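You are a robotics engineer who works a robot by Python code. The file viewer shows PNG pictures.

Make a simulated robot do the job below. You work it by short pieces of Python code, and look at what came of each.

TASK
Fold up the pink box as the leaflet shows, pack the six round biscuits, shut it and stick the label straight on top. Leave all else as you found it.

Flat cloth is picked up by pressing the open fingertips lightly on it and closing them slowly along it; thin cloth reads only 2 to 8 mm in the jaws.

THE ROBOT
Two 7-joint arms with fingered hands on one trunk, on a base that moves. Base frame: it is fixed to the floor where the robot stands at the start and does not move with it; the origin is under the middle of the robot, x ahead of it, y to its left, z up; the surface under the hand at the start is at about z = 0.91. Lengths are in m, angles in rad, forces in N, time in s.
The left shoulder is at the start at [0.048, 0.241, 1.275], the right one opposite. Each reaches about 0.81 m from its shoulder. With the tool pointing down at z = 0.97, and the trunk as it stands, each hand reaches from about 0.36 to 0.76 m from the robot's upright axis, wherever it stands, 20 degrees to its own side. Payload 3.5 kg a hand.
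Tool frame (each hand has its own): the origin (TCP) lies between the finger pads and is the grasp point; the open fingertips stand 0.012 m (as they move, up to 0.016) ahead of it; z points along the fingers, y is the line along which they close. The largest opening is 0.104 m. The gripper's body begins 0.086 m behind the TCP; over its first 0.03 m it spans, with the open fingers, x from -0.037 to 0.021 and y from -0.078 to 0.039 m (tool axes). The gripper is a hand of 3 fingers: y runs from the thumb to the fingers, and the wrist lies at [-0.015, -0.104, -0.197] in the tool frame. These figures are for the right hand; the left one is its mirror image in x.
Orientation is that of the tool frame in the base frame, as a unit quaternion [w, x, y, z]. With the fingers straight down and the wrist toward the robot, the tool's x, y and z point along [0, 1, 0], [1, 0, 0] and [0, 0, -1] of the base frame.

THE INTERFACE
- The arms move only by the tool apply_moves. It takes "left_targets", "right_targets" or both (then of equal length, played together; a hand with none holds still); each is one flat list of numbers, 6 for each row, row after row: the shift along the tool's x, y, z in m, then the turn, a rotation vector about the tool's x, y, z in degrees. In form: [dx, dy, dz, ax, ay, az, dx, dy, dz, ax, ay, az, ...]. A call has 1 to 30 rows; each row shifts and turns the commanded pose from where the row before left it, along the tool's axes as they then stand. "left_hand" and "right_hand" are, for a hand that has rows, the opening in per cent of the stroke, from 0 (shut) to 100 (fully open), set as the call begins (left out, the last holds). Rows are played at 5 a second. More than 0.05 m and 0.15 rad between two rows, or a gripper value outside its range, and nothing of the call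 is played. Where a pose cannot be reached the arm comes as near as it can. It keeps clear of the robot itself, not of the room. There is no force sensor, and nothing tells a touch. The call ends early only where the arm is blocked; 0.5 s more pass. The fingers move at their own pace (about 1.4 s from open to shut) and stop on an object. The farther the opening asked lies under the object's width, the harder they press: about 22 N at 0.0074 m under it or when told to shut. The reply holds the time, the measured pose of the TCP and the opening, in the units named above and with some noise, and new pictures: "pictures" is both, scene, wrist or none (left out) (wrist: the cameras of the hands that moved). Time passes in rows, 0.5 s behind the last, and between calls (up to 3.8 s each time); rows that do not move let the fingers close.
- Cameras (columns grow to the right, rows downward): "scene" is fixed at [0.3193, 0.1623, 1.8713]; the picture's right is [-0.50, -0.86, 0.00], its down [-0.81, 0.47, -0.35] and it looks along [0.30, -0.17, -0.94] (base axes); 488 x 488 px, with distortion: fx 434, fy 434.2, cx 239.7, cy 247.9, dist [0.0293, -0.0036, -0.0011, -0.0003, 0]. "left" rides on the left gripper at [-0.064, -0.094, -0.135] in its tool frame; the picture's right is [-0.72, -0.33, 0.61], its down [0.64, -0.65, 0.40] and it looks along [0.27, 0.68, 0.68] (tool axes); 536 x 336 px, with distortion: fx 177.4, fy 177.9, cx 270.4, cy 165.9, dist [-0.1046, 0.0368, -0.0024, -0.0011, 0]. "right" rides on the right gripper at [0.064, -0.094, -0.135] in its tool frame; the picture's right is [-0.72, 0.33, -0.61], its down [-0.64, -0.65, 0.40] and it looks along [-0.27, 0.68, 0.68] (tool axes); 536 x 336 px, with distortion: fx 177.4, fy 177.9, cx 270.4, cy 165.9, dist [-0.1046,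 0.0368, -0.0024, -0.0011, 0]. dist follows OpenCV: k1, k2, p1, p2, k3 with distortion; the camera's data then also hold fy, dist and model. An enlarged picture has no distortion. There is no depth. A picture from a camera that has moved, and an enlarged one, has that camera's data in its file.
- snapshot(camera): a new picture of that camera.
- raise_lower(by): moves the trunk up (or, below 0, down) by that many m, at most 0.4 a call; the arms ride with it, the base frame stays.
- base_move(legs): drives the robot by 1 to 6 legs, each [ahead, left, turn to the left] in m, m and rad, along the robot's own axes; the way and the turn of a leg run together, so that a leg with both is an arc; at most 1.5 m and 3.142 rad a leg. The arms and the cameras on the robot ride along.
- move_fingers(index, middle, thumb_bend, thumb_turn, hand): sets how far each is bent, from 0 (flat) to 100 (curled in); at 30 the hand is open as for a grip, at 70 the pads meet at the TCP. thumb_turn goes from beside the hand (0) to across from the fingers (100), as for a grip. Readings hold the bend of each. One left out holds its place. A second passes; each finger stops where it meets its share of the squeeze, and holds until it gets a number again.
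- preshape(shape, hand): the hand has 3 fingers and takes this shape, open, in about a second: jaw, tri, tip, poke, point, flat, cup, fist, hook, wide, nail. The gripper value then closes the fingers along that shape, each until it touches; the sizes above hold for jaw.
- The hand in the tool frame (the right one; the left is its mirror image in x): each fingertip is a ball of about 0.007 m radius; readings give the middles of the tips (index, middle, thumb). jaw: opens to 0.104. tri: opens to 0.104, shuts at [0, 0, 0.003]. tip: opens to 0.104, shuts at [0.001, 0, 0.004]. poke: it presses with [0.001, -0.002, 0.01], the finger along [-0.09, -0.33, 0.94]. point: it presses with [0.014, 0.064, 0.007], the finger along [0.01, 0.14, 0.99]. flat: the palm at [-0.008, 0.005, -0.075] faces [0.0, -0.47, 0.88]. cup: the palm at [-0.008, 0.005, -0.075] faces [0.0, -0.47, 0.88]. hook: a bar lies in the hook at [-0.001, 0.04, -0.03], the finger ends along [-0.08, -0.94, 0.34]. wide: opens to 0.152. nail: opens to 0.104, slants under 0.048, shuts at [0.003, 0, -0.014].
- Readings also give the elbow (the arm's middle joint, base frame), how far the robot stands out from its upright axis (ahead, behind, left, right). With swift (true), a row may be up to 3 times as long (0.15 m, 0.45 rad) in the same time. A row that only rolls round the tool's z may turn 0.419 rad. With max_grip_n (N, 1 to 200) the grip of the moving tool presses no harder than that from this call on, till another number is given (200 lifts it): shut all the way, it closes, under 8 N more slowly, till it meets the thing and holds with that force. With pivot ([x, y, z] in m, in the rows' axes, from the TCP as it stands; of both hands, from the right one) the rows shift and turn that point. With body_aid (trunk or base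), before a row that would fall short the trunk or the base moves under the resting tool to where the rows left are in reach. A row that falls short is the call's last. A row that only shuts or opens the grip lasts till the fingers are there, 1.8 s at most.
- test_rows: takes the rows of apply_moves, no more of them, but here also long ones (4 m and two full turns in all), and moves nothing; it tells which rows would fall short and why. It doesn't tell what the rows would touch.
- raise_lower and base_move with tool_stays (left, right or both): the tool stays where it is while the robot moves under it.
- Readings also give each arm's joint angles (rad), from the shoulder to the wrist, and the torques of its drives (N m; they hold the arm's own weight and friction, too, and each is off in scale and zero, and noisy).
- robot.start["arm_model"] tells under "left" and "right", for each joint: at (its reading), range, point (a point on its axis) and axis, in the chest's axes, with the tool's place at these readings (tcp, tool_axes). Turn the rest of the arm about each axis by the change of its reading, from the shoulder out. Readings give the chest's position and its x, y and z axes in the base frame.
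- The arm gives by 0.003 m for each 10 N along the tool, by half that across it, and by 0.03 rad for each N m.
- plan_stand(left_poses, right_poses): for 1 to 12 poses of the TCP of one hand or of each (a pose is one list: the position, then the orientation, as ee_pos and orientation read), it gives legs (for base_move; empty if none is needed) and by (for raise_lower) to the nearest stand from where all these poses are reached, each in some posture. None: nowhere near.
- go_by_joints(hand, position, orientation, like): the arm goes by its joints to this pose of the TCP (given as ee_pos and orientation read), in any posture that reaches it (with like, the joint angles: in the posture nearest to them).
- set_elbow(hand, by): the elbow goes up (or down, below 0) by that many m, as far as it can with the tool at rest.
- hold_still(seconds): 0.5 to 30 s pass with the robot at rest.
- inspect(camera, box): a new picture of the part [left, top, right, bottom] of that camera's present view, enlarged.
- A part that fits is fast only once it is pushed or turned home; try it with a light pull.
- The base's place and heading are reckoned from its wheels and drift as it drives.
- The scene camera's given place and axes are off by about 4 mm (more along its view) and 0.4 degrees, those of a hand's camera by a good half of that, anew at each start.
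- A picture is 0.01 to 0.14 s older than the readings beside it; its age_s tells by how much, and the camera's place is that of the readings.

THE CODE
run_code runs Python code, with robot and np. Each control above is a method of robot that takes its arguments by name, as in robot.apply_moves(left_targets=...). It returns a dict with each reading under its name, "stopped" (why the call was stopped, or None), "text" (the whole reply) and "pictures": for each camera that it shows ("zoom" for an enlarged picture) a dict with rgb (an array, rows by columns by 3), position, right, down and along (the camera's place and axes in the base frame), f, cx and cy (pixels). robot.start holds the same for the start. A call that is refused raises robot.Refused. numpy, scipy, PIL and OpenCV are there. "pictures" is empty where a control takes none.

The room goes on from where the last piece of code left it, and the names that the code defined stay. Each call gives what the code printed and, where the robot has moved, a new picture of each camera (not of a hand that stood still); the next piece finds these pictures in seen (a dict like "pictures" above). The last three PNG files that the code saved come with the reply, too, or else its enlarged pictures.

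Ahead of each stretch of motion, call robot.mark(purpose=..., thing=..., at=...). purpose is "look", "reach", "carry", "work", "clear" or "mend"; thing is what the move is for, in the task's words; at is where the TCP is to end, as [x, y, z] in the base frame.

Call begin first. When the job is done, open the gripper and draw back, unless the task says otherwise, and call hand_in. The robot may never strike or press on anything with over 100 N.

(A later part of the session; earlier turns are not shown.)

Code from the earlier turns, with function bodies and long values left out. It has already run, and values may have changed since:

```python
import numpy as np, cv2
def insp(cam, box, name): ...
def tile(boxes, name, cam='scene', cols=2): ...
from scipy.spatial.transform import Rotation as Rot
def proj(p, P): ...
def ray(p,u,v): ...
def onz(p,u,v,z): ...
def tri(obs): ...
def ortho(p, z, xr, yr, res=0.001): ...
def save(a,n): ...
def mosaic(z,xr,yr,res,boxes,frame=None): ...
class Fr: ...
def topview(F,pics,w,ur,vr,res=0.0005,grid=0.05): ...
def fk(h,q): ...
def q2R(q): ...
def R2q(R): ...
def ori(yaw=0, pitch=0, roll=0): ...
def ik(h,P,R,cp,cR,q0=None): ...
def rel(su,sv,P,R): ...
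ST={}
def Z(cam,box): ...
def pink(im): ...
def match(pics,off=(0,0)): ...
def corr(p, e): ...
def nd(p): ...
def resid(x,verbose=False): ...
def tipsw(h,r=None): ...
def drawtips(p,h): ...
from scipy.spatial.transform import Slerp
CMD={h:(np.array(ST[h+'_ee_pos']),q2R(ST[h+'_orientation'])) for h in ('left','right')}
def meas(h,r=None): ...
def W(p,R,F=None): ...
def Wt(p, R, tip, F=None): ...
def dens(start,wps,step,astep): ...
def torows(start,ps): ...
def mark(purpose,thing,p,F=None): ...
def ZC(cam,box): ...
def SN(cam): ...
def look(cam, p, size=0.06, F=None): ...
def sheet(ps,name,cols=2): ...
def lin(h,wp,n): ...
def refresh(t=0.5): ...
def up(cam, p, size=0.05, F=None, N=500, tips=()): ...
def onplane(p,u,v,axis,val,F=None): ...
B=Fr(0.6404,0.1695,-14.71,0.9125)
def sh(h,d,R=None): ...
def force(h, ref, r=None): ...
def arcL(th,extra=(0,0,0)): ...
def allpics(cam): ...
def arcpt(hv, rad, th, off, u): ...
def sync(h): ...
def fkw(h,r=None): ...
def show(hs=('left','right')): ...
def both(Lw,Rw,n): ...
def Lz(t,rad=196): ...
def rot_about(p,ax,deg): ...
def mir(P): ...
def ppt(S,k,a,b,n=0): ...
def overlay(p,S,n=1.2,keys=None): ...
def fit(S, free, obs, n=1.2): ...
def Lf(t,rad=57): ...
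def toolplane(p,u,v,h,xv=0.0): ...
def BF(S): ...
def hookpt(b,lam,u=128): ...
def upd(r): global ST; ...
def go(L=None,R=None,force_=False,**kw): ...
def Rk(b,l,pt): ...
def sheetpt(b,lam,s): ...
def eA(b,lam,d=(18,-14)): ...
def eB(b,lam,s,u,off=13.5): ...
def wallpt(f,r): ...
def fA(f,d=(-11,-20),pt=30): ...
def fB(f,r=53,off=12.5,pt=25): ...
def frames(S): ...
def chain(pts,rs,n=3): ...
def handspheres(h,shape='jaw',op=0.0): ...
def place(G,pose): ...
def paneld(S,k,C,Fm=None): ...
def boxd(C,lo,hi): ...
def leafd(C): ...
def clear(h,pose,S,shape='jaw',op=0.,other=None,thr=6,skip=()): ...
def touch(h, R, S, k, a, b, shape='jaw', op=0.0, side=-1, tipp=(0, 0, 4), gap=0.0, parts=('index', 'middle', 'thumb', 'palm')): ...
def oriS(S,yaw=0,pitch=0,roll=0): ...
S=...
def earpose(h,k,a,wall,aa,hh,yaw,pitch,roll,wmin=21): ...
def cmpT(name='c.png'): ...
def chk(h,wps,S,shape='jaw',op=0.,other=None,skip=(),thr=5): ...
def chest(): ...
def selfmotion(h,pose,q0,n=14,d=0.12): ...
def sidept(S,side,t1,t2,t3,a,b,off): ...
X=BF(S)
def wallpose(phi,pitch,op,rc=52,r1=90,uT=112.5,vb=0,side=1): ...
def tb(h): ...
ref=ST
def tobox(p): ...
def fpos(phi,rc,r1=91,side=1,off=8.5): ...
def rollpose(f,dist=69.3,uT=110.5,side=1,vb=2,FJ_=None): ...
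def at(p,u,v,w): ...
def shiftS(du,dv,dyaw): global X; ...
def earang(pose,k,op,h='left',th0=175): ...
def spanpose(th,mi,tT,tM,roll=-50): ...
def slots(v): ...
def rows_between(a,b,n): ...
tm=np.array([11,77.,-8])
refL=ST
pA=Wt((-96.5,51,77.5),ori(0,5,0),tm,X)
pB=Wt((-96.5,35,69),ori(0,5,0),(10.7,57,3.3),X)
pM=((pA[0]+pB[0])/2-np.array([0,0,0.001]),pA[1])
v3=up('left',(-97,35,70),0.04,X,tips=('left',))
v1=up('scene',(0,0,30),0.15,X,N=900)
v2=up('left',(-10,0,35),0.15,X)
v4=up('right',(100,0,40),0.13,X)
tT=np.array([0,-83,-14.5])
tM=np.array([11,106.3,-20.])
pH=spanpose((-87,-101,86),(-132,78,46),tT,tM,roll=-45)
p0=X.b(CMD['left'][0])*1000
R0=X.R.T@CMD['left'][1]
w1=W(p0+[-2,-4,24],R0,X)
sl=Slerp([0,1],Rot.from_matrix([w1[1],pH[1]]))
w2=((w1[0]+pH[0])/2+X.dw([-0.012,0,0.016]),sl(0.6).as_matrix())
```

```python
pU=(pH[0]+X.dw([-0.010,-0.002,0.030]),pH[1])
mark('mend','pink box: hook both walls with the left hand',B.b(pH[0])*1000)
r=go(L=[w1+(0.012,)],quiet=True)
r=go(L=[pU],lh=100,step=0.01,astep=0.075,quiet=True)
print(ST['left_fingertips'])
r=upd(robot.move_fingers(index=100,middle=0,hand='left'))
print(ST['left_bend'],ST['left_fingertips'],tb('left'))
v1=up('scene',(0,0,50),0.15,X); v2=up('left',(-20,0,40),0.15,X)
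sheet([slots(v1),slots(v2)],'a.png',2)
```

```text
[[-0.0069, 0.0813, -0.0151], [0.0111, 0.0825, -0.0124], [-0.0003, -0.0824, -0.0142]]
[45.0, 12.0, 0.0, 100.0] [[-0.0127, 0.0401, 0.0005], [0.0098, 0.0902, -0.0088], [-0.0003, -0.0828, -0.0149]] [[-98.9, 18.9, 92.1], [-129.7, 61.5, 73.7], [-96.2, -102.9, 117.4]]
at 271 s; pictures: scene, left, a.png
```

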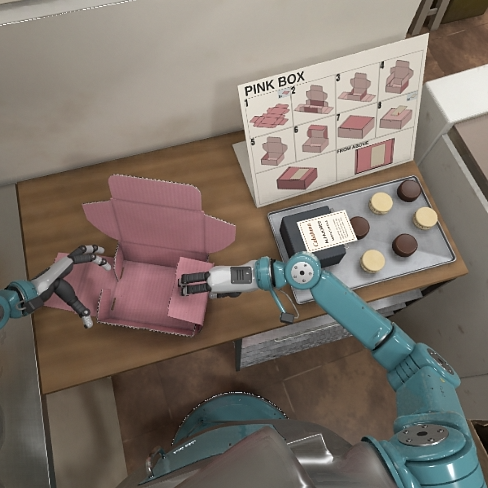

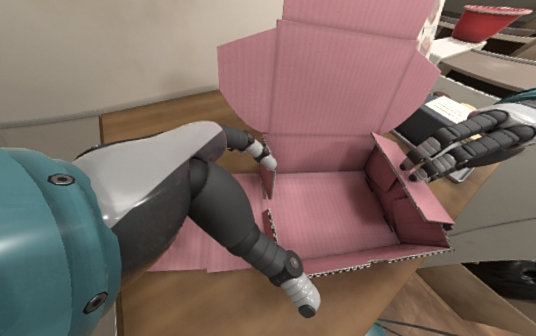

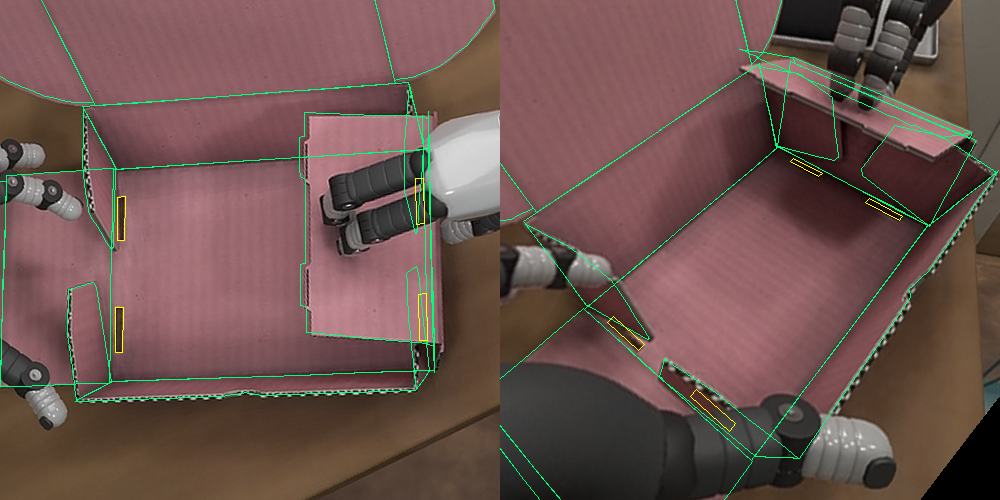

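```python
S.update(f=72.5,r1=81)
pH=spanpose((-86,-100.5,80),(-130,79,40),tT,tM,roll=-45)
r=go(L=[pH],step=0.004,quiet=True); refL=ST
print(ST['left_bend'],ST['left_fingertips'],tb('left'))
pH=spanpose((-86,-100.5,69.5),(-130,79,33),tT,tM,roll=-45)
r=go(L=[pH],step=0.004,quiet=True)
print(ST['left_bend'],ST['left_fingertips'],tb('left'),force('left',refL))
v1=up('scene',(0,0,50),0.15,X); v2=up('left',(-20,0,40),0.15,X); v3=up('left',(-90,-92,68),0.04,X); v4=up('right',(-90,-92,68),0.05,X)
sheet([slots(v1),slots(v2),v3,v4],'a.png',2)
```

```text
[93.0, 0.0, 0.0, 100.0] [[-0.0036, -0.0149, -0.0445], [0.0107, 0.1052, -0.0203], [-0.0003, -0.0833, -0.0151]] [[-114.9, -33.7, 90.3], [-127.9, 78.5, 40.7], [-84.4, -101.0, 80.5]]
[99.0, 0.0, 0.0, 100.0] [[-0.0048, -0.0069, -0.0565], [0.0107, 0.1052, -0.0203], [-0.0005, -0.084, -0.0161]] [[-124.8, -26.6, 89.0], [-128.7, 78.1, 33.0], [-85.7, -102.5, 71.4]] [-0.8 -0.8  3.1]
at 275 s; pictures: scene, left, a.png
```

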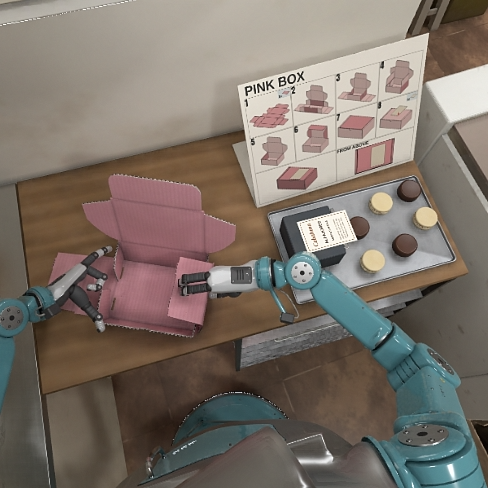

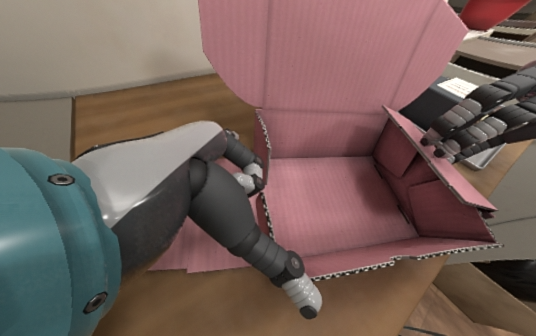

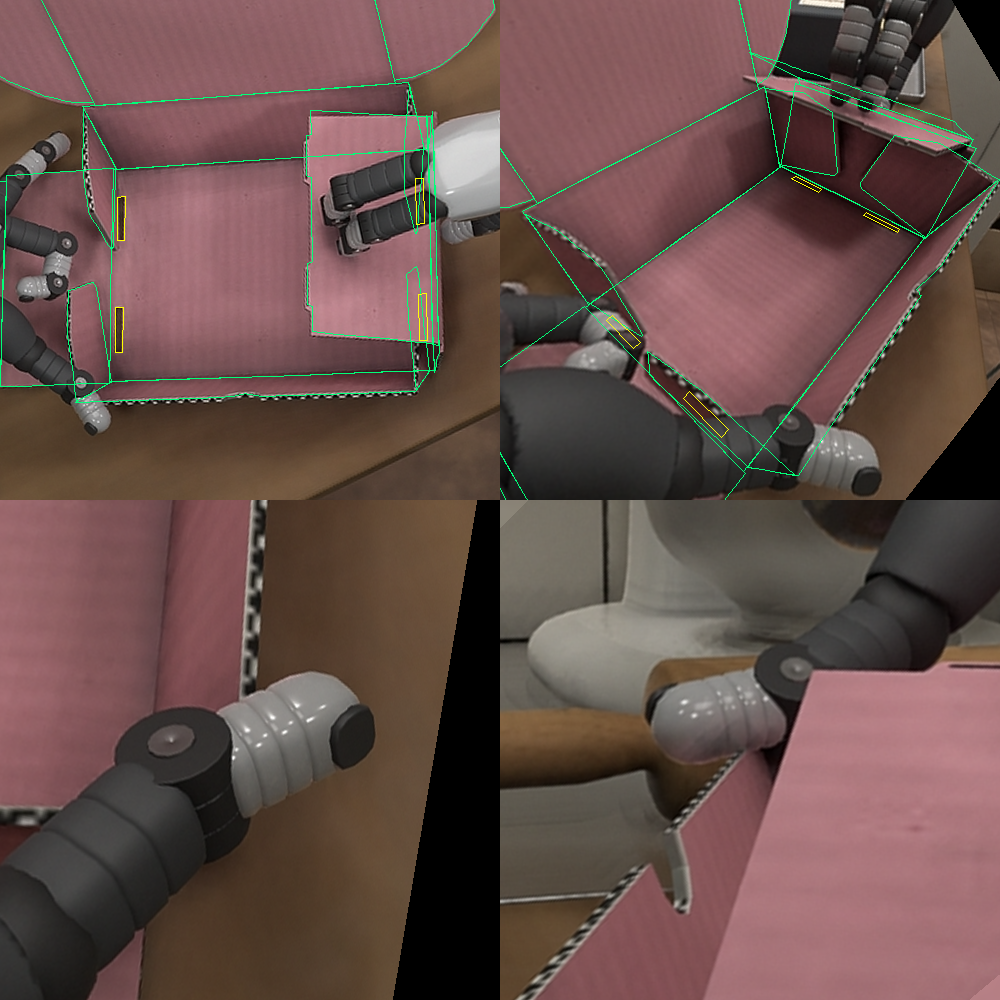

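```python
p1=spanpose((-86,-89,71.5),(-127,92,35),tT,tM,roll=-45)
p2=spanpose((-86,-79,72.5),(-116,104,38),tT,tM,roll=-45)
p3=spanpose((-86,-79,72.5),(-102,107,40),tT,tM,roll=-45)
mark('work','pink box: hold front and back walls upright',B.b(p3[0])*1000)
r=go(L=[p1,p2,p3],step=0.004,astep=0.03,quiet=True)
print(ST['left_fingertips'],tb('left'),force('left',refL))
S.update(f=89)
v1=up('scene',(0,0,50),0.15,X); v2=up('left',(-20,0,40),0.15,X); v3=up('scene',(-100,80,50),0.05,X); v4=up('right',(100,0,40),0.13,X)
sheet([slots(v1),slots(v2),v3,slots(v4)],'a.png',2)
```

```text
[[-0.005, -0.0052, -0.0583], [0.0107, 0.1052, -0.0203], [-0.0005, -0.084, -0.0161]] [[-114.4, 1.7, 96.3], [-100.1, 105.3, 42.0], [-85.9, -80.6, 76.1]] [-2.  -0.9  2.7]
at 277 s; pictures: scene, left, a.png
```

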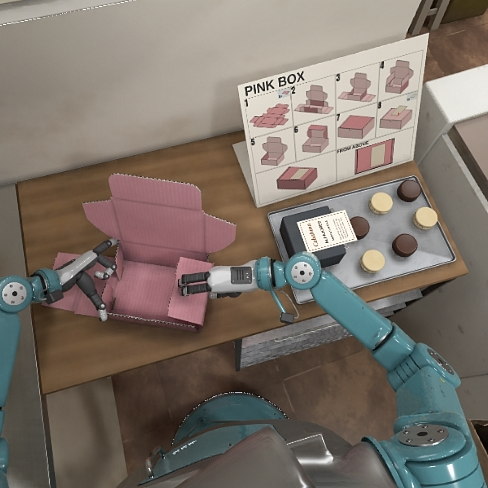

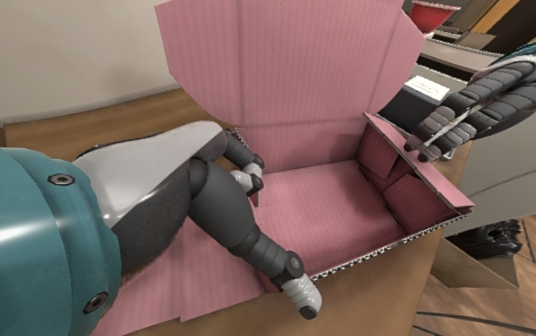

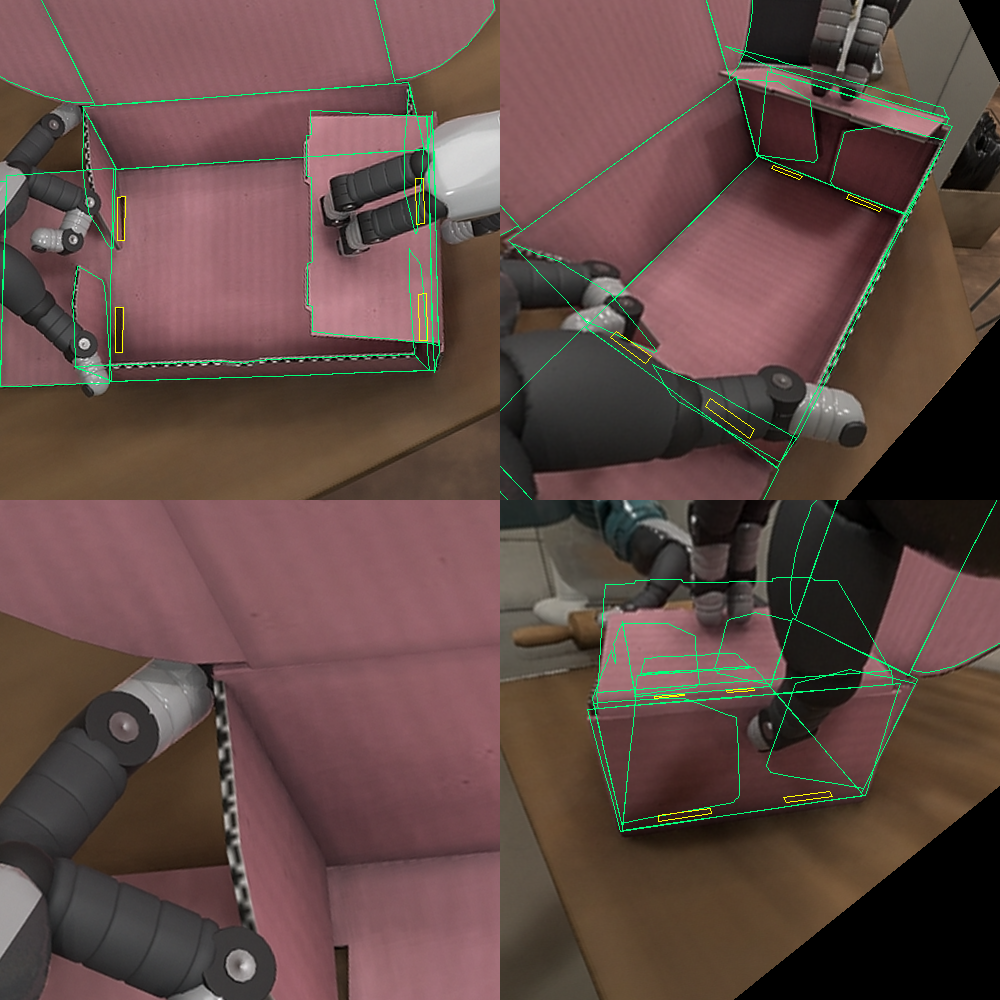

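```python
r=upd(robot.move_fingers(middle=17,hand='left'))
print(ST['left_bend'],ST['left_fingertips'],tb('left'),force('left',refL))
# meanwhile bring the right hand square to the box, thumb against the outer wall
wr=rollpose((57.5,104),uT=110.5,vb=2)
print(np.round(X.b(CMD['right'][0])*1000),np.round(X.b(wr[0])*1000))
S.update(b=89)
v1=up('scene',(0,0,50),0.15,X); v2=up('left',(-20,0,40),0.15,X); v3=up('scene',(-100,80,50),0.05,X); v4=up('right',(100,0,40),0.13,X)
sheet([slots(v1),slots(v2),v3,slots(v4)],'a.png',2)
```

```text
[100.0, 19.0, 0.0, 100.0] [[-0.0057, -0.0066, -0.0584], [0.01, 0.0783, 0.0021], [0.0, -0.0854, -0.0154]] [[-114.2, 1.4, 97.4], [-83.9, 77.9, 31.5], [-85.5, -81.1, 75.6]] [-1.9  3.6  2.1]
[98. -1. 85.] [87. -1. 85.]
at 278 s; pictures: scene, a.png
```

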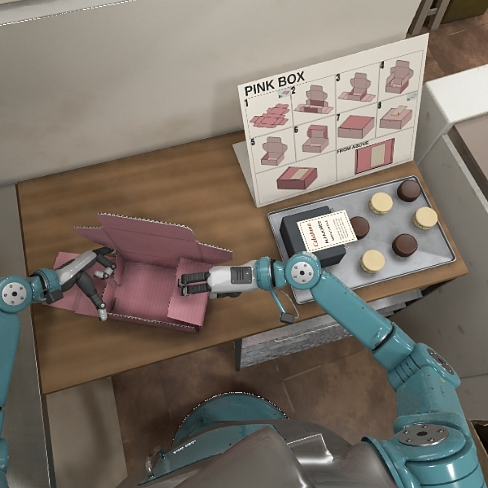

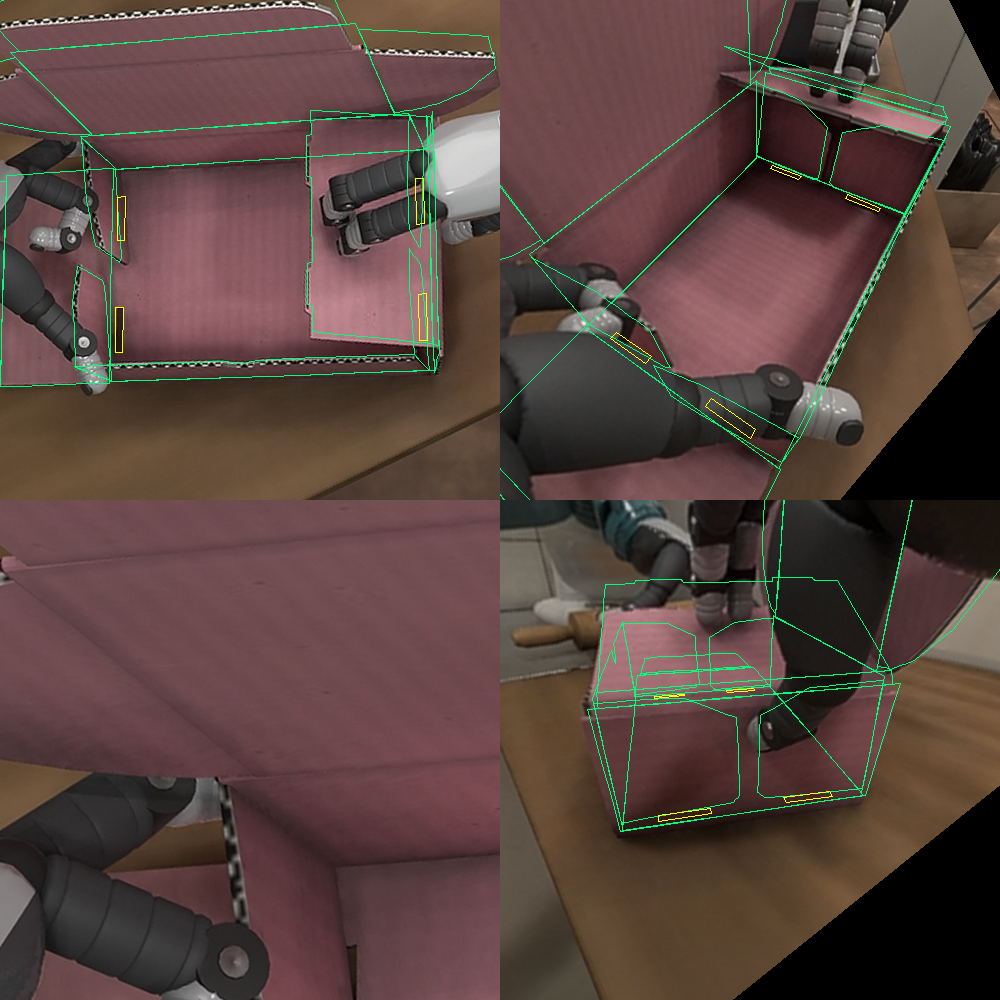

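```python
S.update(b=91,f=88.5)
shiftS(0.5,-0.5,0)
wps=[rollpose((56,103),uT=111,vb=2),rollpose((51.5,95.5),uT=111,vb=2),rollpose((47.5,82),uT=111,vb=2),rollpose((45.5,70),uT=111.5,vb=2)]
mark('work','pink box: roll right inner wall over',B.b(wps[-1][0])*1000)
r=go(R=wps[:3],step=0.006,astep=0.05,quiet=True)
f=force('right',ref); print(tb('right'),f)
if f[2]<8:
    r=go(R=wps[3:],step=0.006,astep=0.05,quiet=True); print(tb('right'),force('right',ref))
S.update(r1=91,r2=55,r3=55,fr=90,br=90)
v1=up('scene',(0,0,50),0.15,X); v2=up('left',(60,0,40),0.1,X); v3=up('right',(100,-66,74),0.03,X); v4=up('right',(100,0,40),0.13,X)
sheet([slots(v1),slots(v2),v3,slots(v4)],'a.png',2)
```

```text
{'u': np.float64(-15.0), 'v': np.float64(-26.8), 'b': 91, 'yaw': -24.6, 'f': 88.5, 'lid': -1.6, 'tuck': 0, 'lr': 0, 'w': 1.7, 'br': 93, 'fr': 93, 'r1': 81, 'r2': 33, 'r3': 36, 'fl': 85, 'bl': 95}
[[49.6, -4.9, 83.5], [49.2, 11.8, 83.0], [112.6, 0.7, 56.4]] [ 3.4 -2.3  2.1]
[[46.9, -7.2, 70.9], [46.6, 9.5, 70.4], [112.4, -1.7, 50.3]] [ 3.4 -1.2  2. ]
at 282 s; pictures: scene, right, a.png
```

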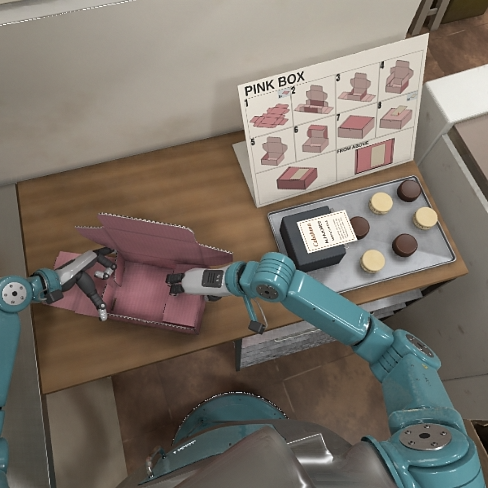

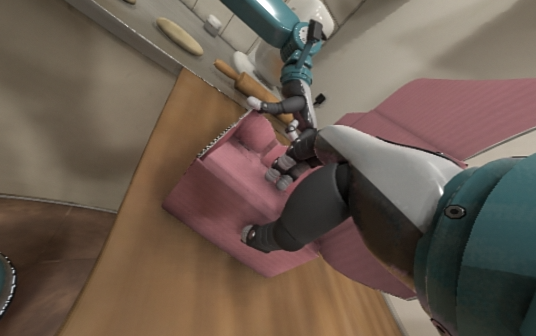

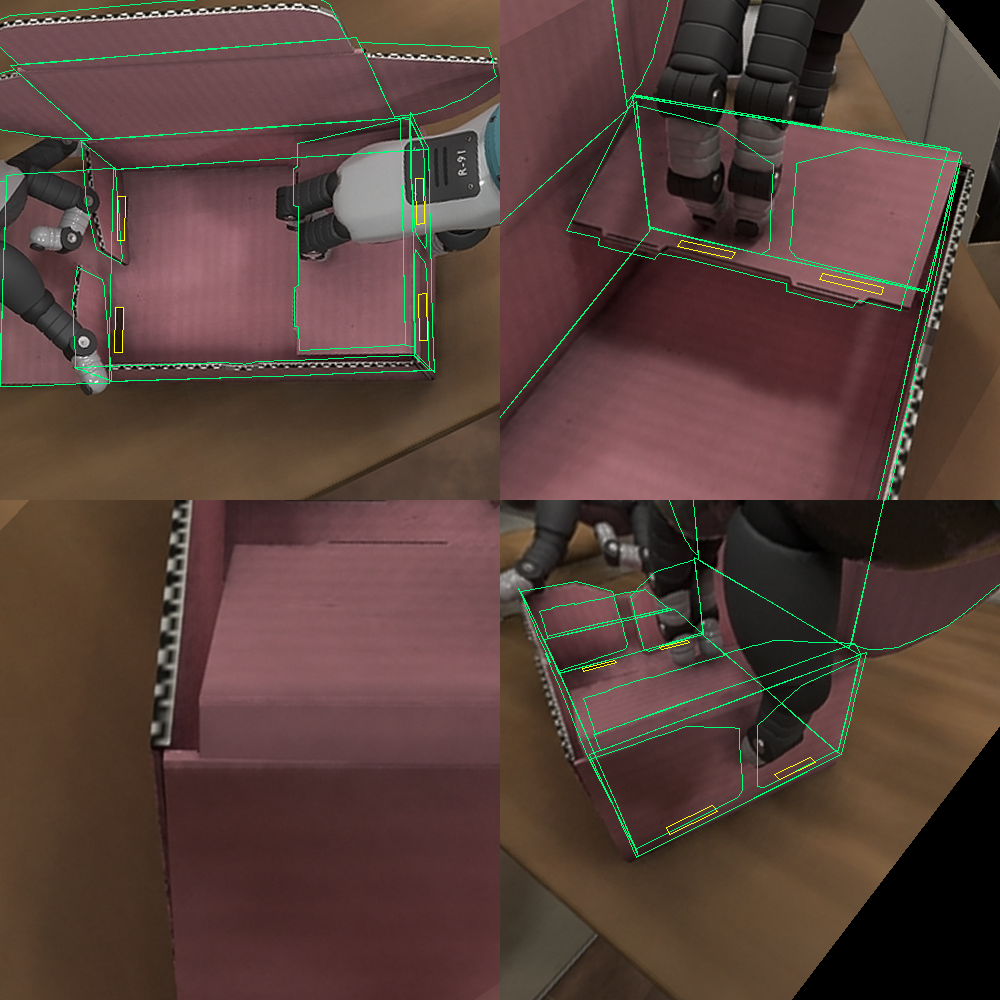

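```python
shiftS(0,-1.5,-1)
def pinchpose(f,t,side=1,vb=0):
    d=np.hypot(t[0]-f[0],f[1]-t[1]); pit=np.degrees(np.arctan2(f[1]-t[1],t[0]-f[0]))
    return Wt((side*t[0],vb,t[1]),ori(90*side,pit),(0,-d/2,3.7),X),(d-15.3)/1.04
mark('work','pink box: roll right inner wall down into its slots',(99.5,0,30),X)
for f,t in [((52,49),(111.5,40)),((66,34),(112,31))]:
    w_,op=pinchpose(f,t)
    r=go(R=rows_between(CMD['right'],w_,5),rh=op,quiet=True)
    print(round(op),ST['right_grip_width'],tb('right'),force('right',ref))
S.update(r1=90,r2=77,r3=77)
v1=up('scene',(0,0,50),0.15,X); v2=up('left',(80,0,30),0.09,X); v3=up('right',(100,-66,74),0.03,X); v4=up('right',(100,0,40),0.13,X)
sheet([slots(v1),slots(v2),v3,slots(v4)],'a.png',2)
```

```text
{'u': np.float64(-15.6), 'v': np.float64(-28.2), 'b': 91, 'yaw': -25.6, 'f': 88.5, 'lid': -1.6, 'tuck': 0, 'lr': 0, 'w': 1.7, 'br': 90, 'fr': 90, 'r1': 91, 'r2': 55, 'r3': 55, 'fl': 85, 'bl': 95}
43 0.0428 [[55.2, -7.0, 49.1], [53.5, 10.2, 49.8], [109.6, -0.2, 42.1]] [ 3.5 -1.8  1.5]
30 0.0296 [[67.8, -6.3, 36.5], [66.4, 10.1, 36.5], [107.6, -1.1, 34.9]] [ 0.6 -0.8  0.7]
at 285 s; pictures: scene, right, a.png
```

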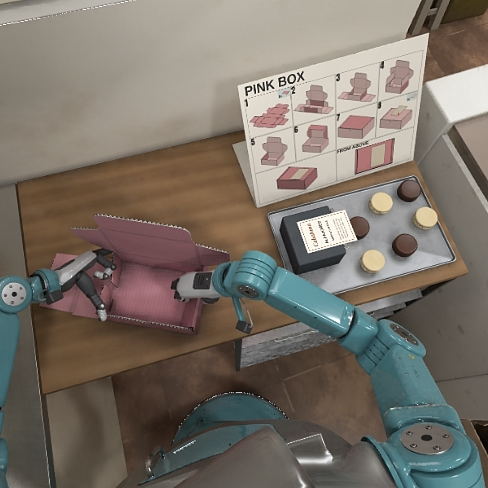

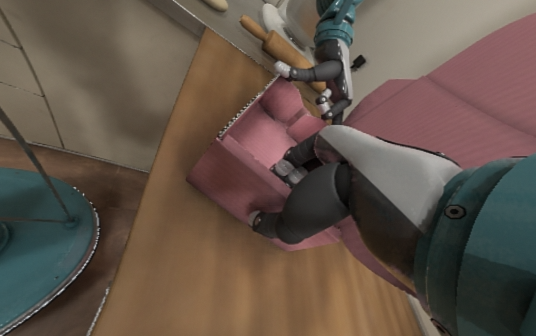

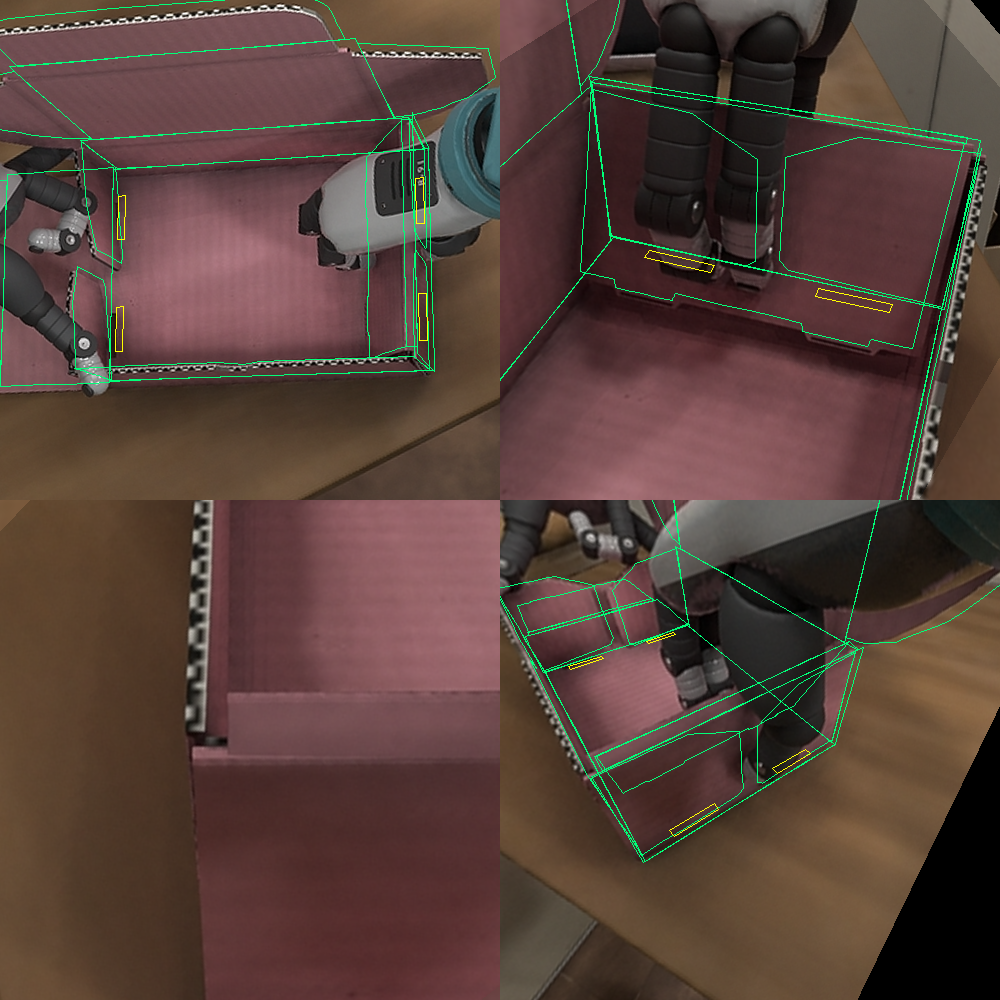

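```python
shiftS(-4.5,-1,0)
w_,op=pinchpose((81,29),(114.5,28))
r=go(R=rows_between(CMD['right'],w_,4),rh=op,quiet=True)
print(round(op),ST['right_grip_width'],tb('right'),force('right',ref))
v1=up('left',(90,0,15),0.075,X)
w2=W((100.5,0,29),ori(90,0),X)
r=go(R=rows_between(CMD['right'],w2,3)+[w2]*4,rh=0,max_grip_n=14,quiet=True)
print(ST['right_grip_width'],tb('right'),force('right',ref))
S.update(r1=90,r2=90,r3=90)
v2=up('left',(90,0,15),0.075,X); v3=up('right',(100,-66,74),0.03,X); v4=up('right',(100,0,40),0.13,X)
sheet([v1,v2,v3,slots(v4)],'a.png',2)
```

```text
{'u': np.float64(-20.1), 'v': np.float64(-27.2), 'b': 91, 'yaw': -25.6, 'f': 88.5, 'lid': -1.6, 'tuck': 0, 'lr': 0, 'w': 1.7, 'br': 90, 'fr': 90, 'r1': 90, 'r2': 77, 'r3': 77, 'fl': 85, 'bl': 95}
18 0.0188 [[82.3, -4.6, 31.4], [81.7, 11.4, 31.6], [109.7, 1.0, 31.8]] [ 1.1  0.8 -0.6]
0.0169 [[87.3, -7.6, 27.7], [85.6, 9.9, 29.2], [110.0, -1.0, 30.3]] [-0.2 -0.3  1.2]
at 288 s; pictures: scene, right, a.png
```

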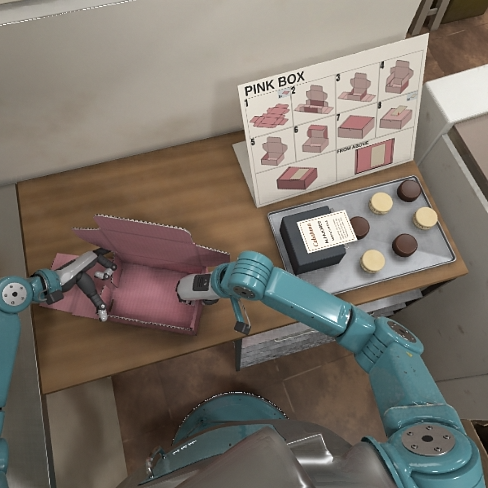

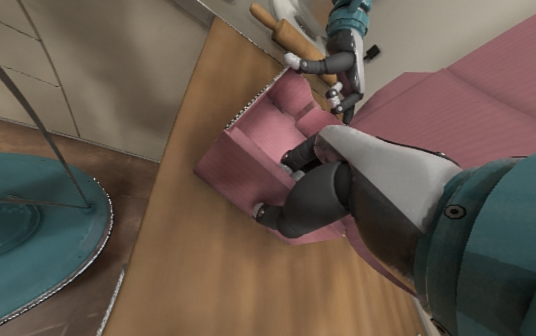

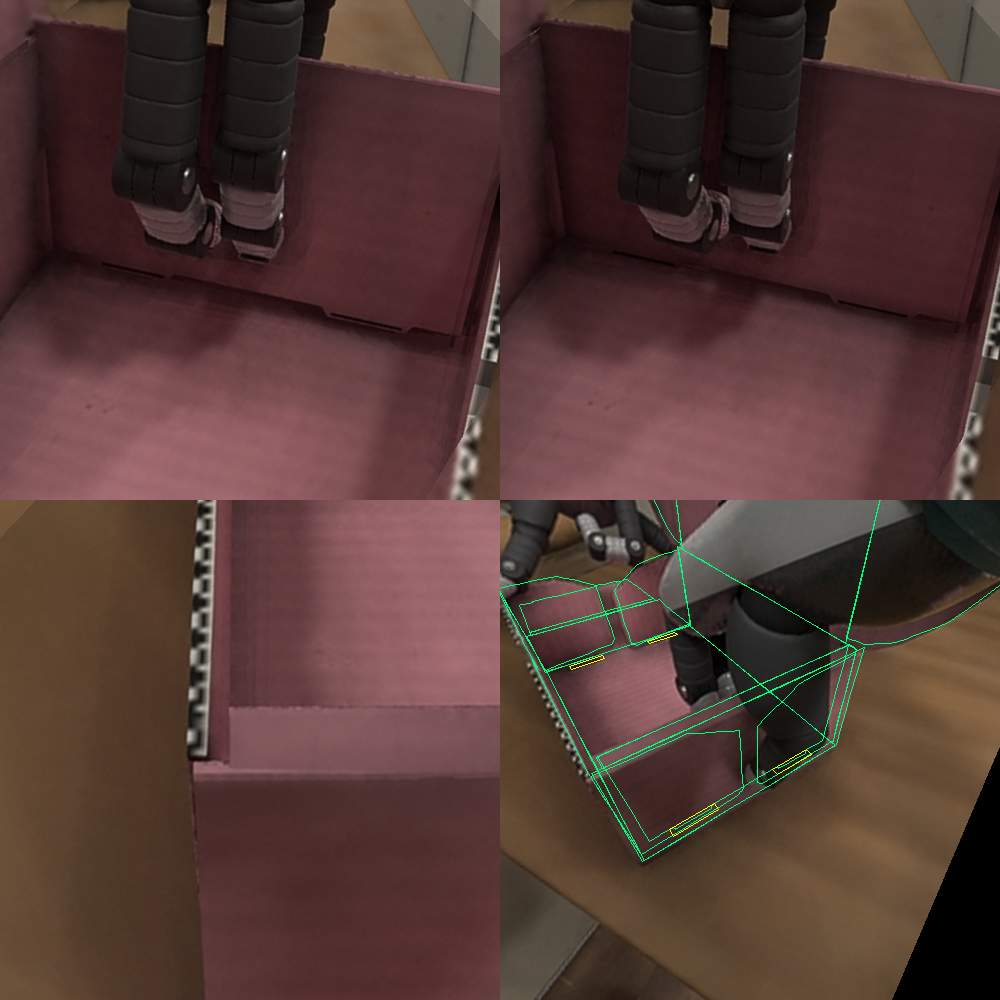

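```python
def br(v,g=2.2): 
    a=v['rgb'] if isinstance(v,dict) else v
    return np.clip(255*(a/255.)**0.8*g,0,255).astype(np.uint8)
v1=up('left',(96,-37,3),0.03,X); v2=up('left',(96,37,3),0.03,X)
w1=dict(v1,rgb=br(v1)); w2=dict(v2,rgb=br(v2))
sheet([w1,w2,slots(w1),slots(w2)],'a.png',2)
print(ST['right_fingertips'],ST['right_bend'])
```

```text
[[0.006, 0.0119, 0.0033], [-0.0115, 0.0136, 0.0018], [-0.0006, -0.0108, 0.0007]] [67.0, 67.0, 64.0, 100.0]
at 288 s; pictures: a.png
```

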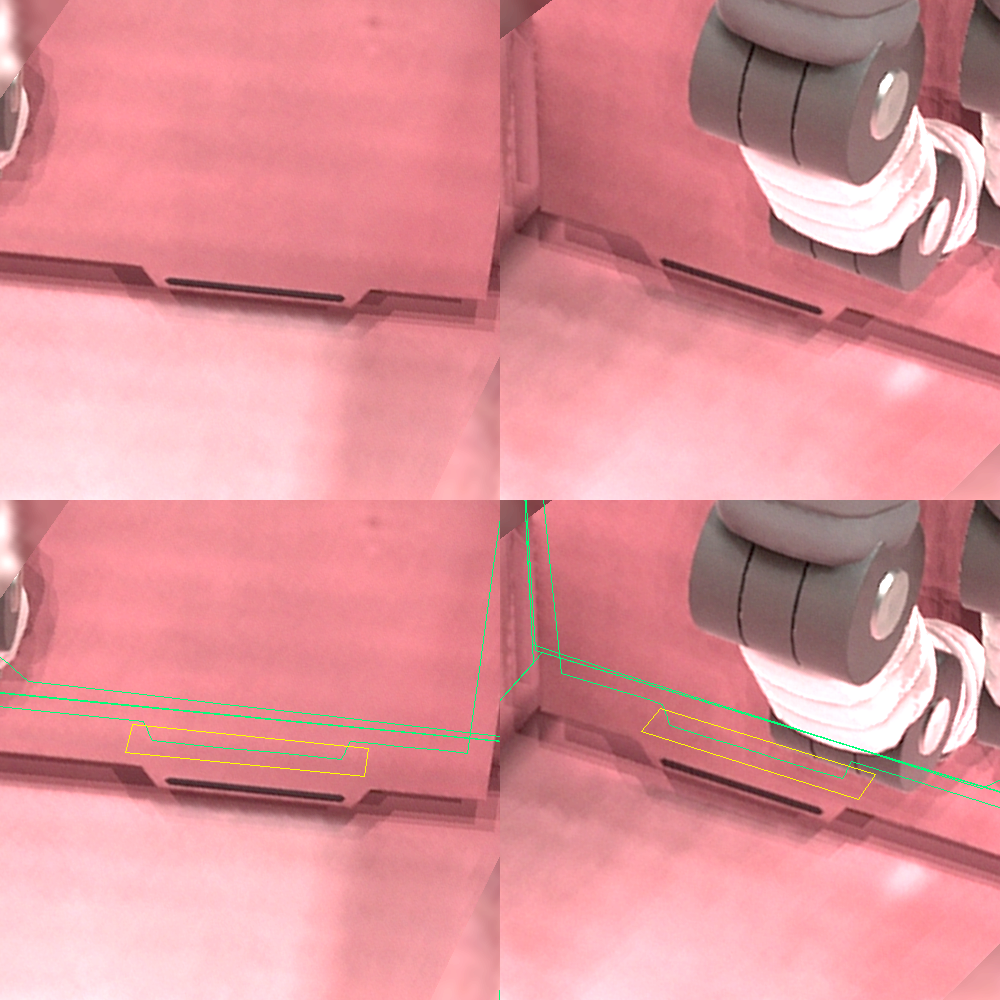

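```python
w2=W((100,0,25),ori(90,0),X)
r=go(R=[w2]*4,rh=0,max_grip_n=200,quiet=True)
print(ST['right_grip_width'],tb('right'),force('right',ref),ST['right_bend'])
v3=up('left',(96,-37,3),0.03,X); v4=up('left',(96,37,3),0.03,X)
sheet([w1,br(v2),br(v3),br(v4)],'a.png',2)
```

```text
0.013 [[91.8, -7.9, 26.7], [90.1, 10.3, 28.5], [110.7, -0.6, 28.9]] [ 2.7 -1.1  6.6] [69.0, 69.0, 66.0, 100.0]
at 289 s; pictures: scene, right, a.png
```

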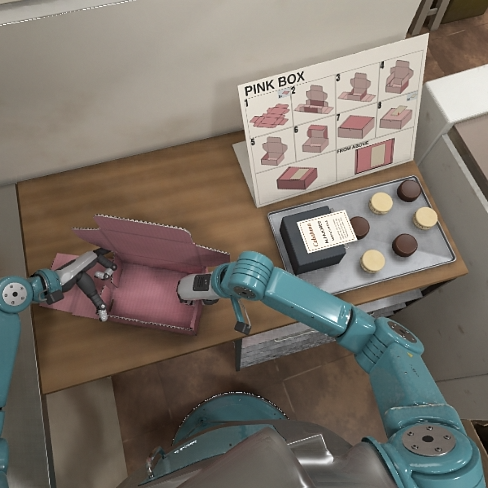

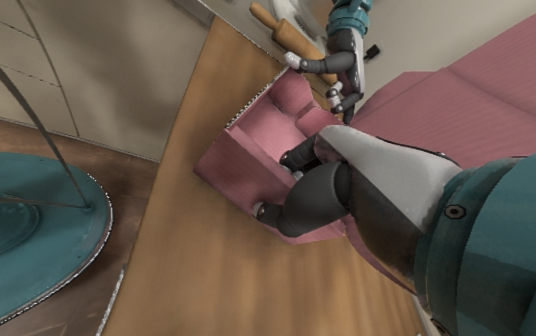

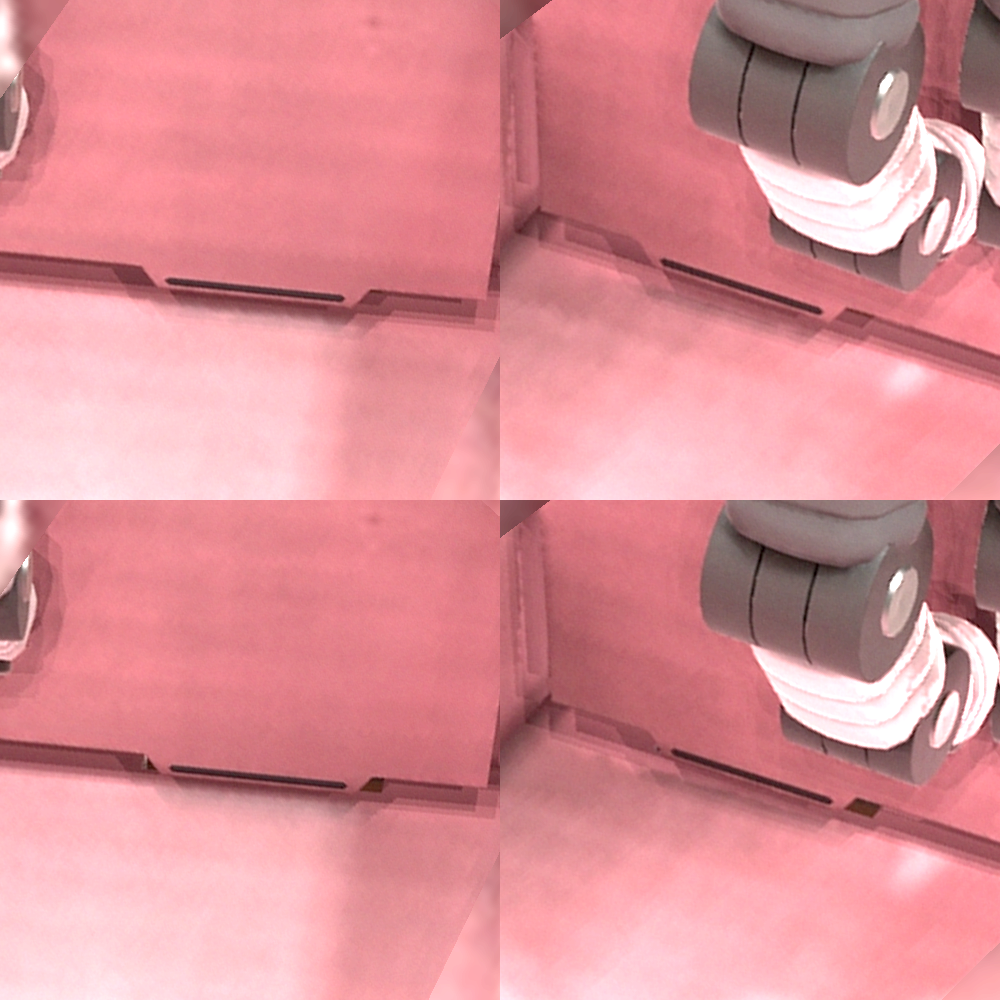

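```python
S.update(f=86,b=86)
p0=X.b(CMD['left'][0])*1000; R0=X.R.T@CMD['left'][1]; print(p0)
Rr=Rot.from_euler('x',-3,degrees=True).as_matrix()
w1=W(p0+[-2,9,6],Rr@R0,X); w2=W(p0+[-48,9,12],Rr@R0,X)
wW=W((-240,-70,85),ori(-87,35))
sl=Slerp([0,1],Rot.from_matrix([w2[1],wW[1]]))
w3=(B.w(np.array([-205,-10,100])/1000),sl(0.45).as_matrix())
for w_ in (w1,w2,w3,wW): print(np.round(B.b(w_[0])*1000),clear('left',w_,S,'jaw',1.0,skip=('base',)), np.round(B.b(w_[0]+w_[1]@np.array([15,-104,-197])/1000)*1000))
t=go(L=[w1,w2,w3,wW],test=True)
ST0=dict(S); 
T0=dict(S,u=85,v=-55,yaw=3); XT=BF(T0)
for pit,h in ((0,25),(17,150),(-14,25),(10,150)):
    print(pit,robot.test_rows(right_targets=torows(CMD['right'],[W((100,0,h),ori(90,pit),XT)]))['text'][:200].split('\n')[0])
```

```text
[-73.6327   3.3835  49.9105]
[-83.  17.  56.] ['index-b -5', 'index-lid -1', 'index-bl -4', 'index-ll -0', 'middle-b -7', 'middle-bl -7'] [-251.    6.  202.]
[-124.   37.   62.] ['thumb-fl 5'] [-293.   26.  208.]
[-205.  -10.  100.] [] [-389.  -23.  225.]
[-240.  -70.   85.] [] [-439.  -65.  187.]
14 rows: every row is in reach
left fingertips at the last pose, as now bent (base frame): [[0.636, 0.457, 1.042], [0.63, 0.352, 1.046], [0.647, 0.496, 0.963]]
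0 every row is in reach
17 every row is in reach
-14 every row is in reach
10 every row is in reach
at 289 s; pictures: scene
```

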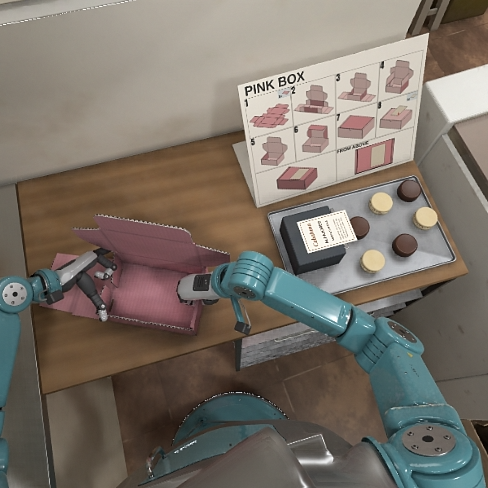

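```python
mark('clear','pink box: let go of the walls',(-240,-70,85))
r=go(L=[w1+(0.006,),w2+(0.016,)],quiet=True)
r=go(L=[w3,wW],lh=35.5,step=0.03,astep=0.11)
print(ST['left_fingertips'],ST['right_grip_width'])
v1=up('scene',(0,0,50),0.17,X); v2=up('right',(0,0,40),0.15,X)
sheet([slots(v1),slots(v2)],'a.png',2)
```

```text
left cmd [-240.  -70.   85.] tcp [-238.1  -71.2   85.3] fk [-239.7  -72.6   85. ] rot [ 0.3 -0.2  0.1] w 0.0536 [49.0, 49.0, 50.0, 100.0] 
   tips [[-208.9, -75.8, 101.4], [-207.7, -59.0, 100.9], [-264.7, -72.1, 63.8]] 
   q [0.325, 0.719, -0.094, 1.326, 1.979, -1.606, -1.559] elb [-395. -348.  201.]
[[-0.0061, 0.0329, 0.0035], [0.0106, 0.0343, 0.0052], [0.0004, -0.0341, 0.0023]] 0.0133
at 294 s; pictures: scene, left, a.png
```

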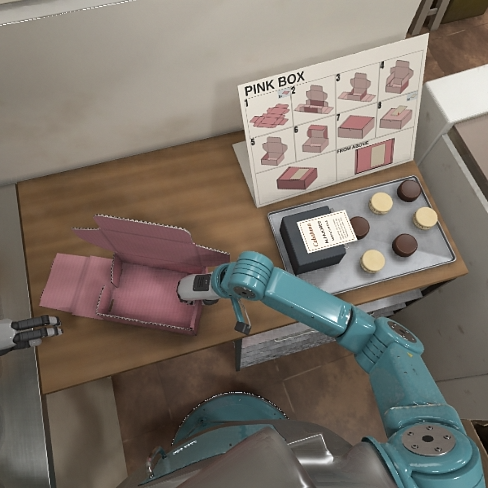

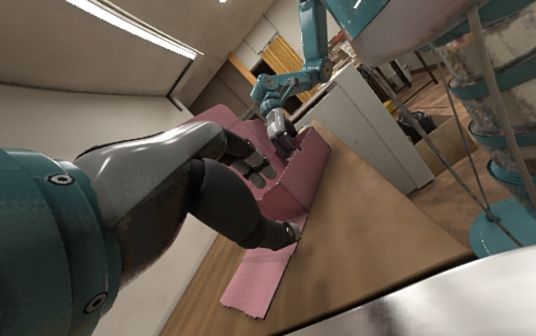

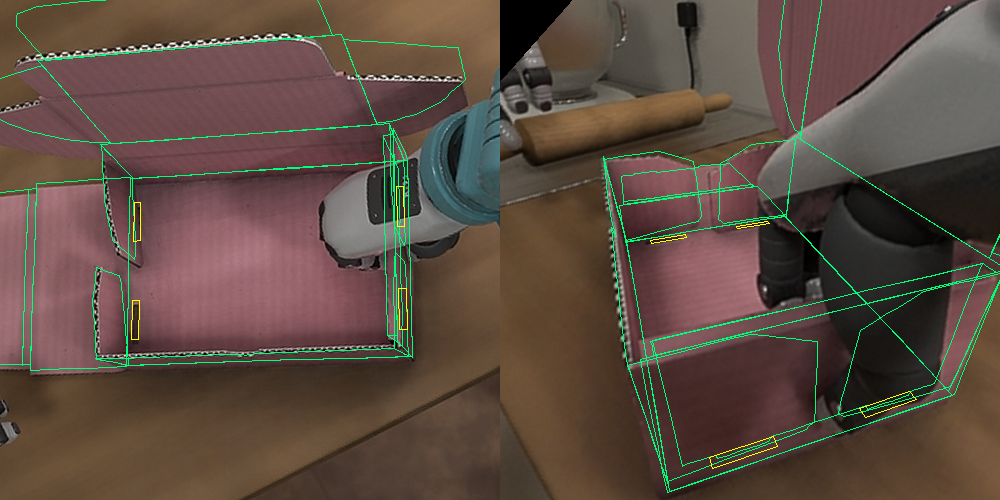

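```python
S.update(f=88,b=91)
mark('carry','pink box',(185,-50,150))
Sm=dict(S,u=10,v=-38,yaw=-23); Xm=BF(Sm)
r=go(R=[W((100,0,45),ori(90,2),X)+(0.01,),W((100,0,80),ori(90,5),Xm)],step=0.015)
print(ST['right_grip_width'],ST['right_fingertips'])
def Sheld(droop=0,roll0=0):
    # box state from the right hand's pose; droop: left end down against the hand
    p,R=meas('right'); Rb=B.R.T@R@ori(90,0).T@Rot.from_euler('y',-droop,degrees=True).as_matrix()
    o=B.b(p)*1000-Rb@np.array([100,0,29.])
    z,x,y=Rot.from_matrix(Rb).as_euler('ZXY',degrees=True)
    return dict(S,u=o[0],v=o[1],w=o[2]+1.0,yaw=z,roll=y,tilt=-x)
Sh=Sheld(0); print(Sh)
v1=up('scene',(0,0,100),0.27,Xm); v2=up('left',(-80,0,70),0.2,Xm)
sheet([overlay(v1,Sh),overlay(v2,Sh)],'a.png',2)
```

```text
right cmd [102.1 -77.1  80. ] tcp [100.5 -77.9  80.8] fk [101.1 -76.9  83.1] rot [-0.  -0.4  0.1] w 0.0133 [67.0, 69.0, 66.0, 100.0] 
   tips [[87.0, -78.1, 78.3], [94.5, -62.8, 80.6], [107.4, -82.2, 78.6]] 
   q [0.541, 0.51, -0.717, 2.0, 0.946, -1.26, -0.265] elb [ 415. -291.  180.]
0.0133 [[0.0054, 0.0121, 0.0035], [-0.0116, 0.0113, 0.0011], [0.0012, -0.0082, 0.0015]]
{'u': np.float64(6.515928301395405), 'v': np.float64(-38.21923300993211), 'b': 91, 'yaw': np.float64(-22.889829435270798), 'f': 88, 'lid': -1.6, 'tuck': 0, 'lr': 0, 'w': np.float64(60.984355754618875), 'br': 90, 'fr': 90, 'r1': 90, 'r2': 90, 'r3': 90, 'fl': 85, 'bl': 95, 'roll': np.float64(4.639882871578706), 'tilt': np.float64(-0.11548065434647632)}
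at 296 s; pictures: scene, right, a.png
```

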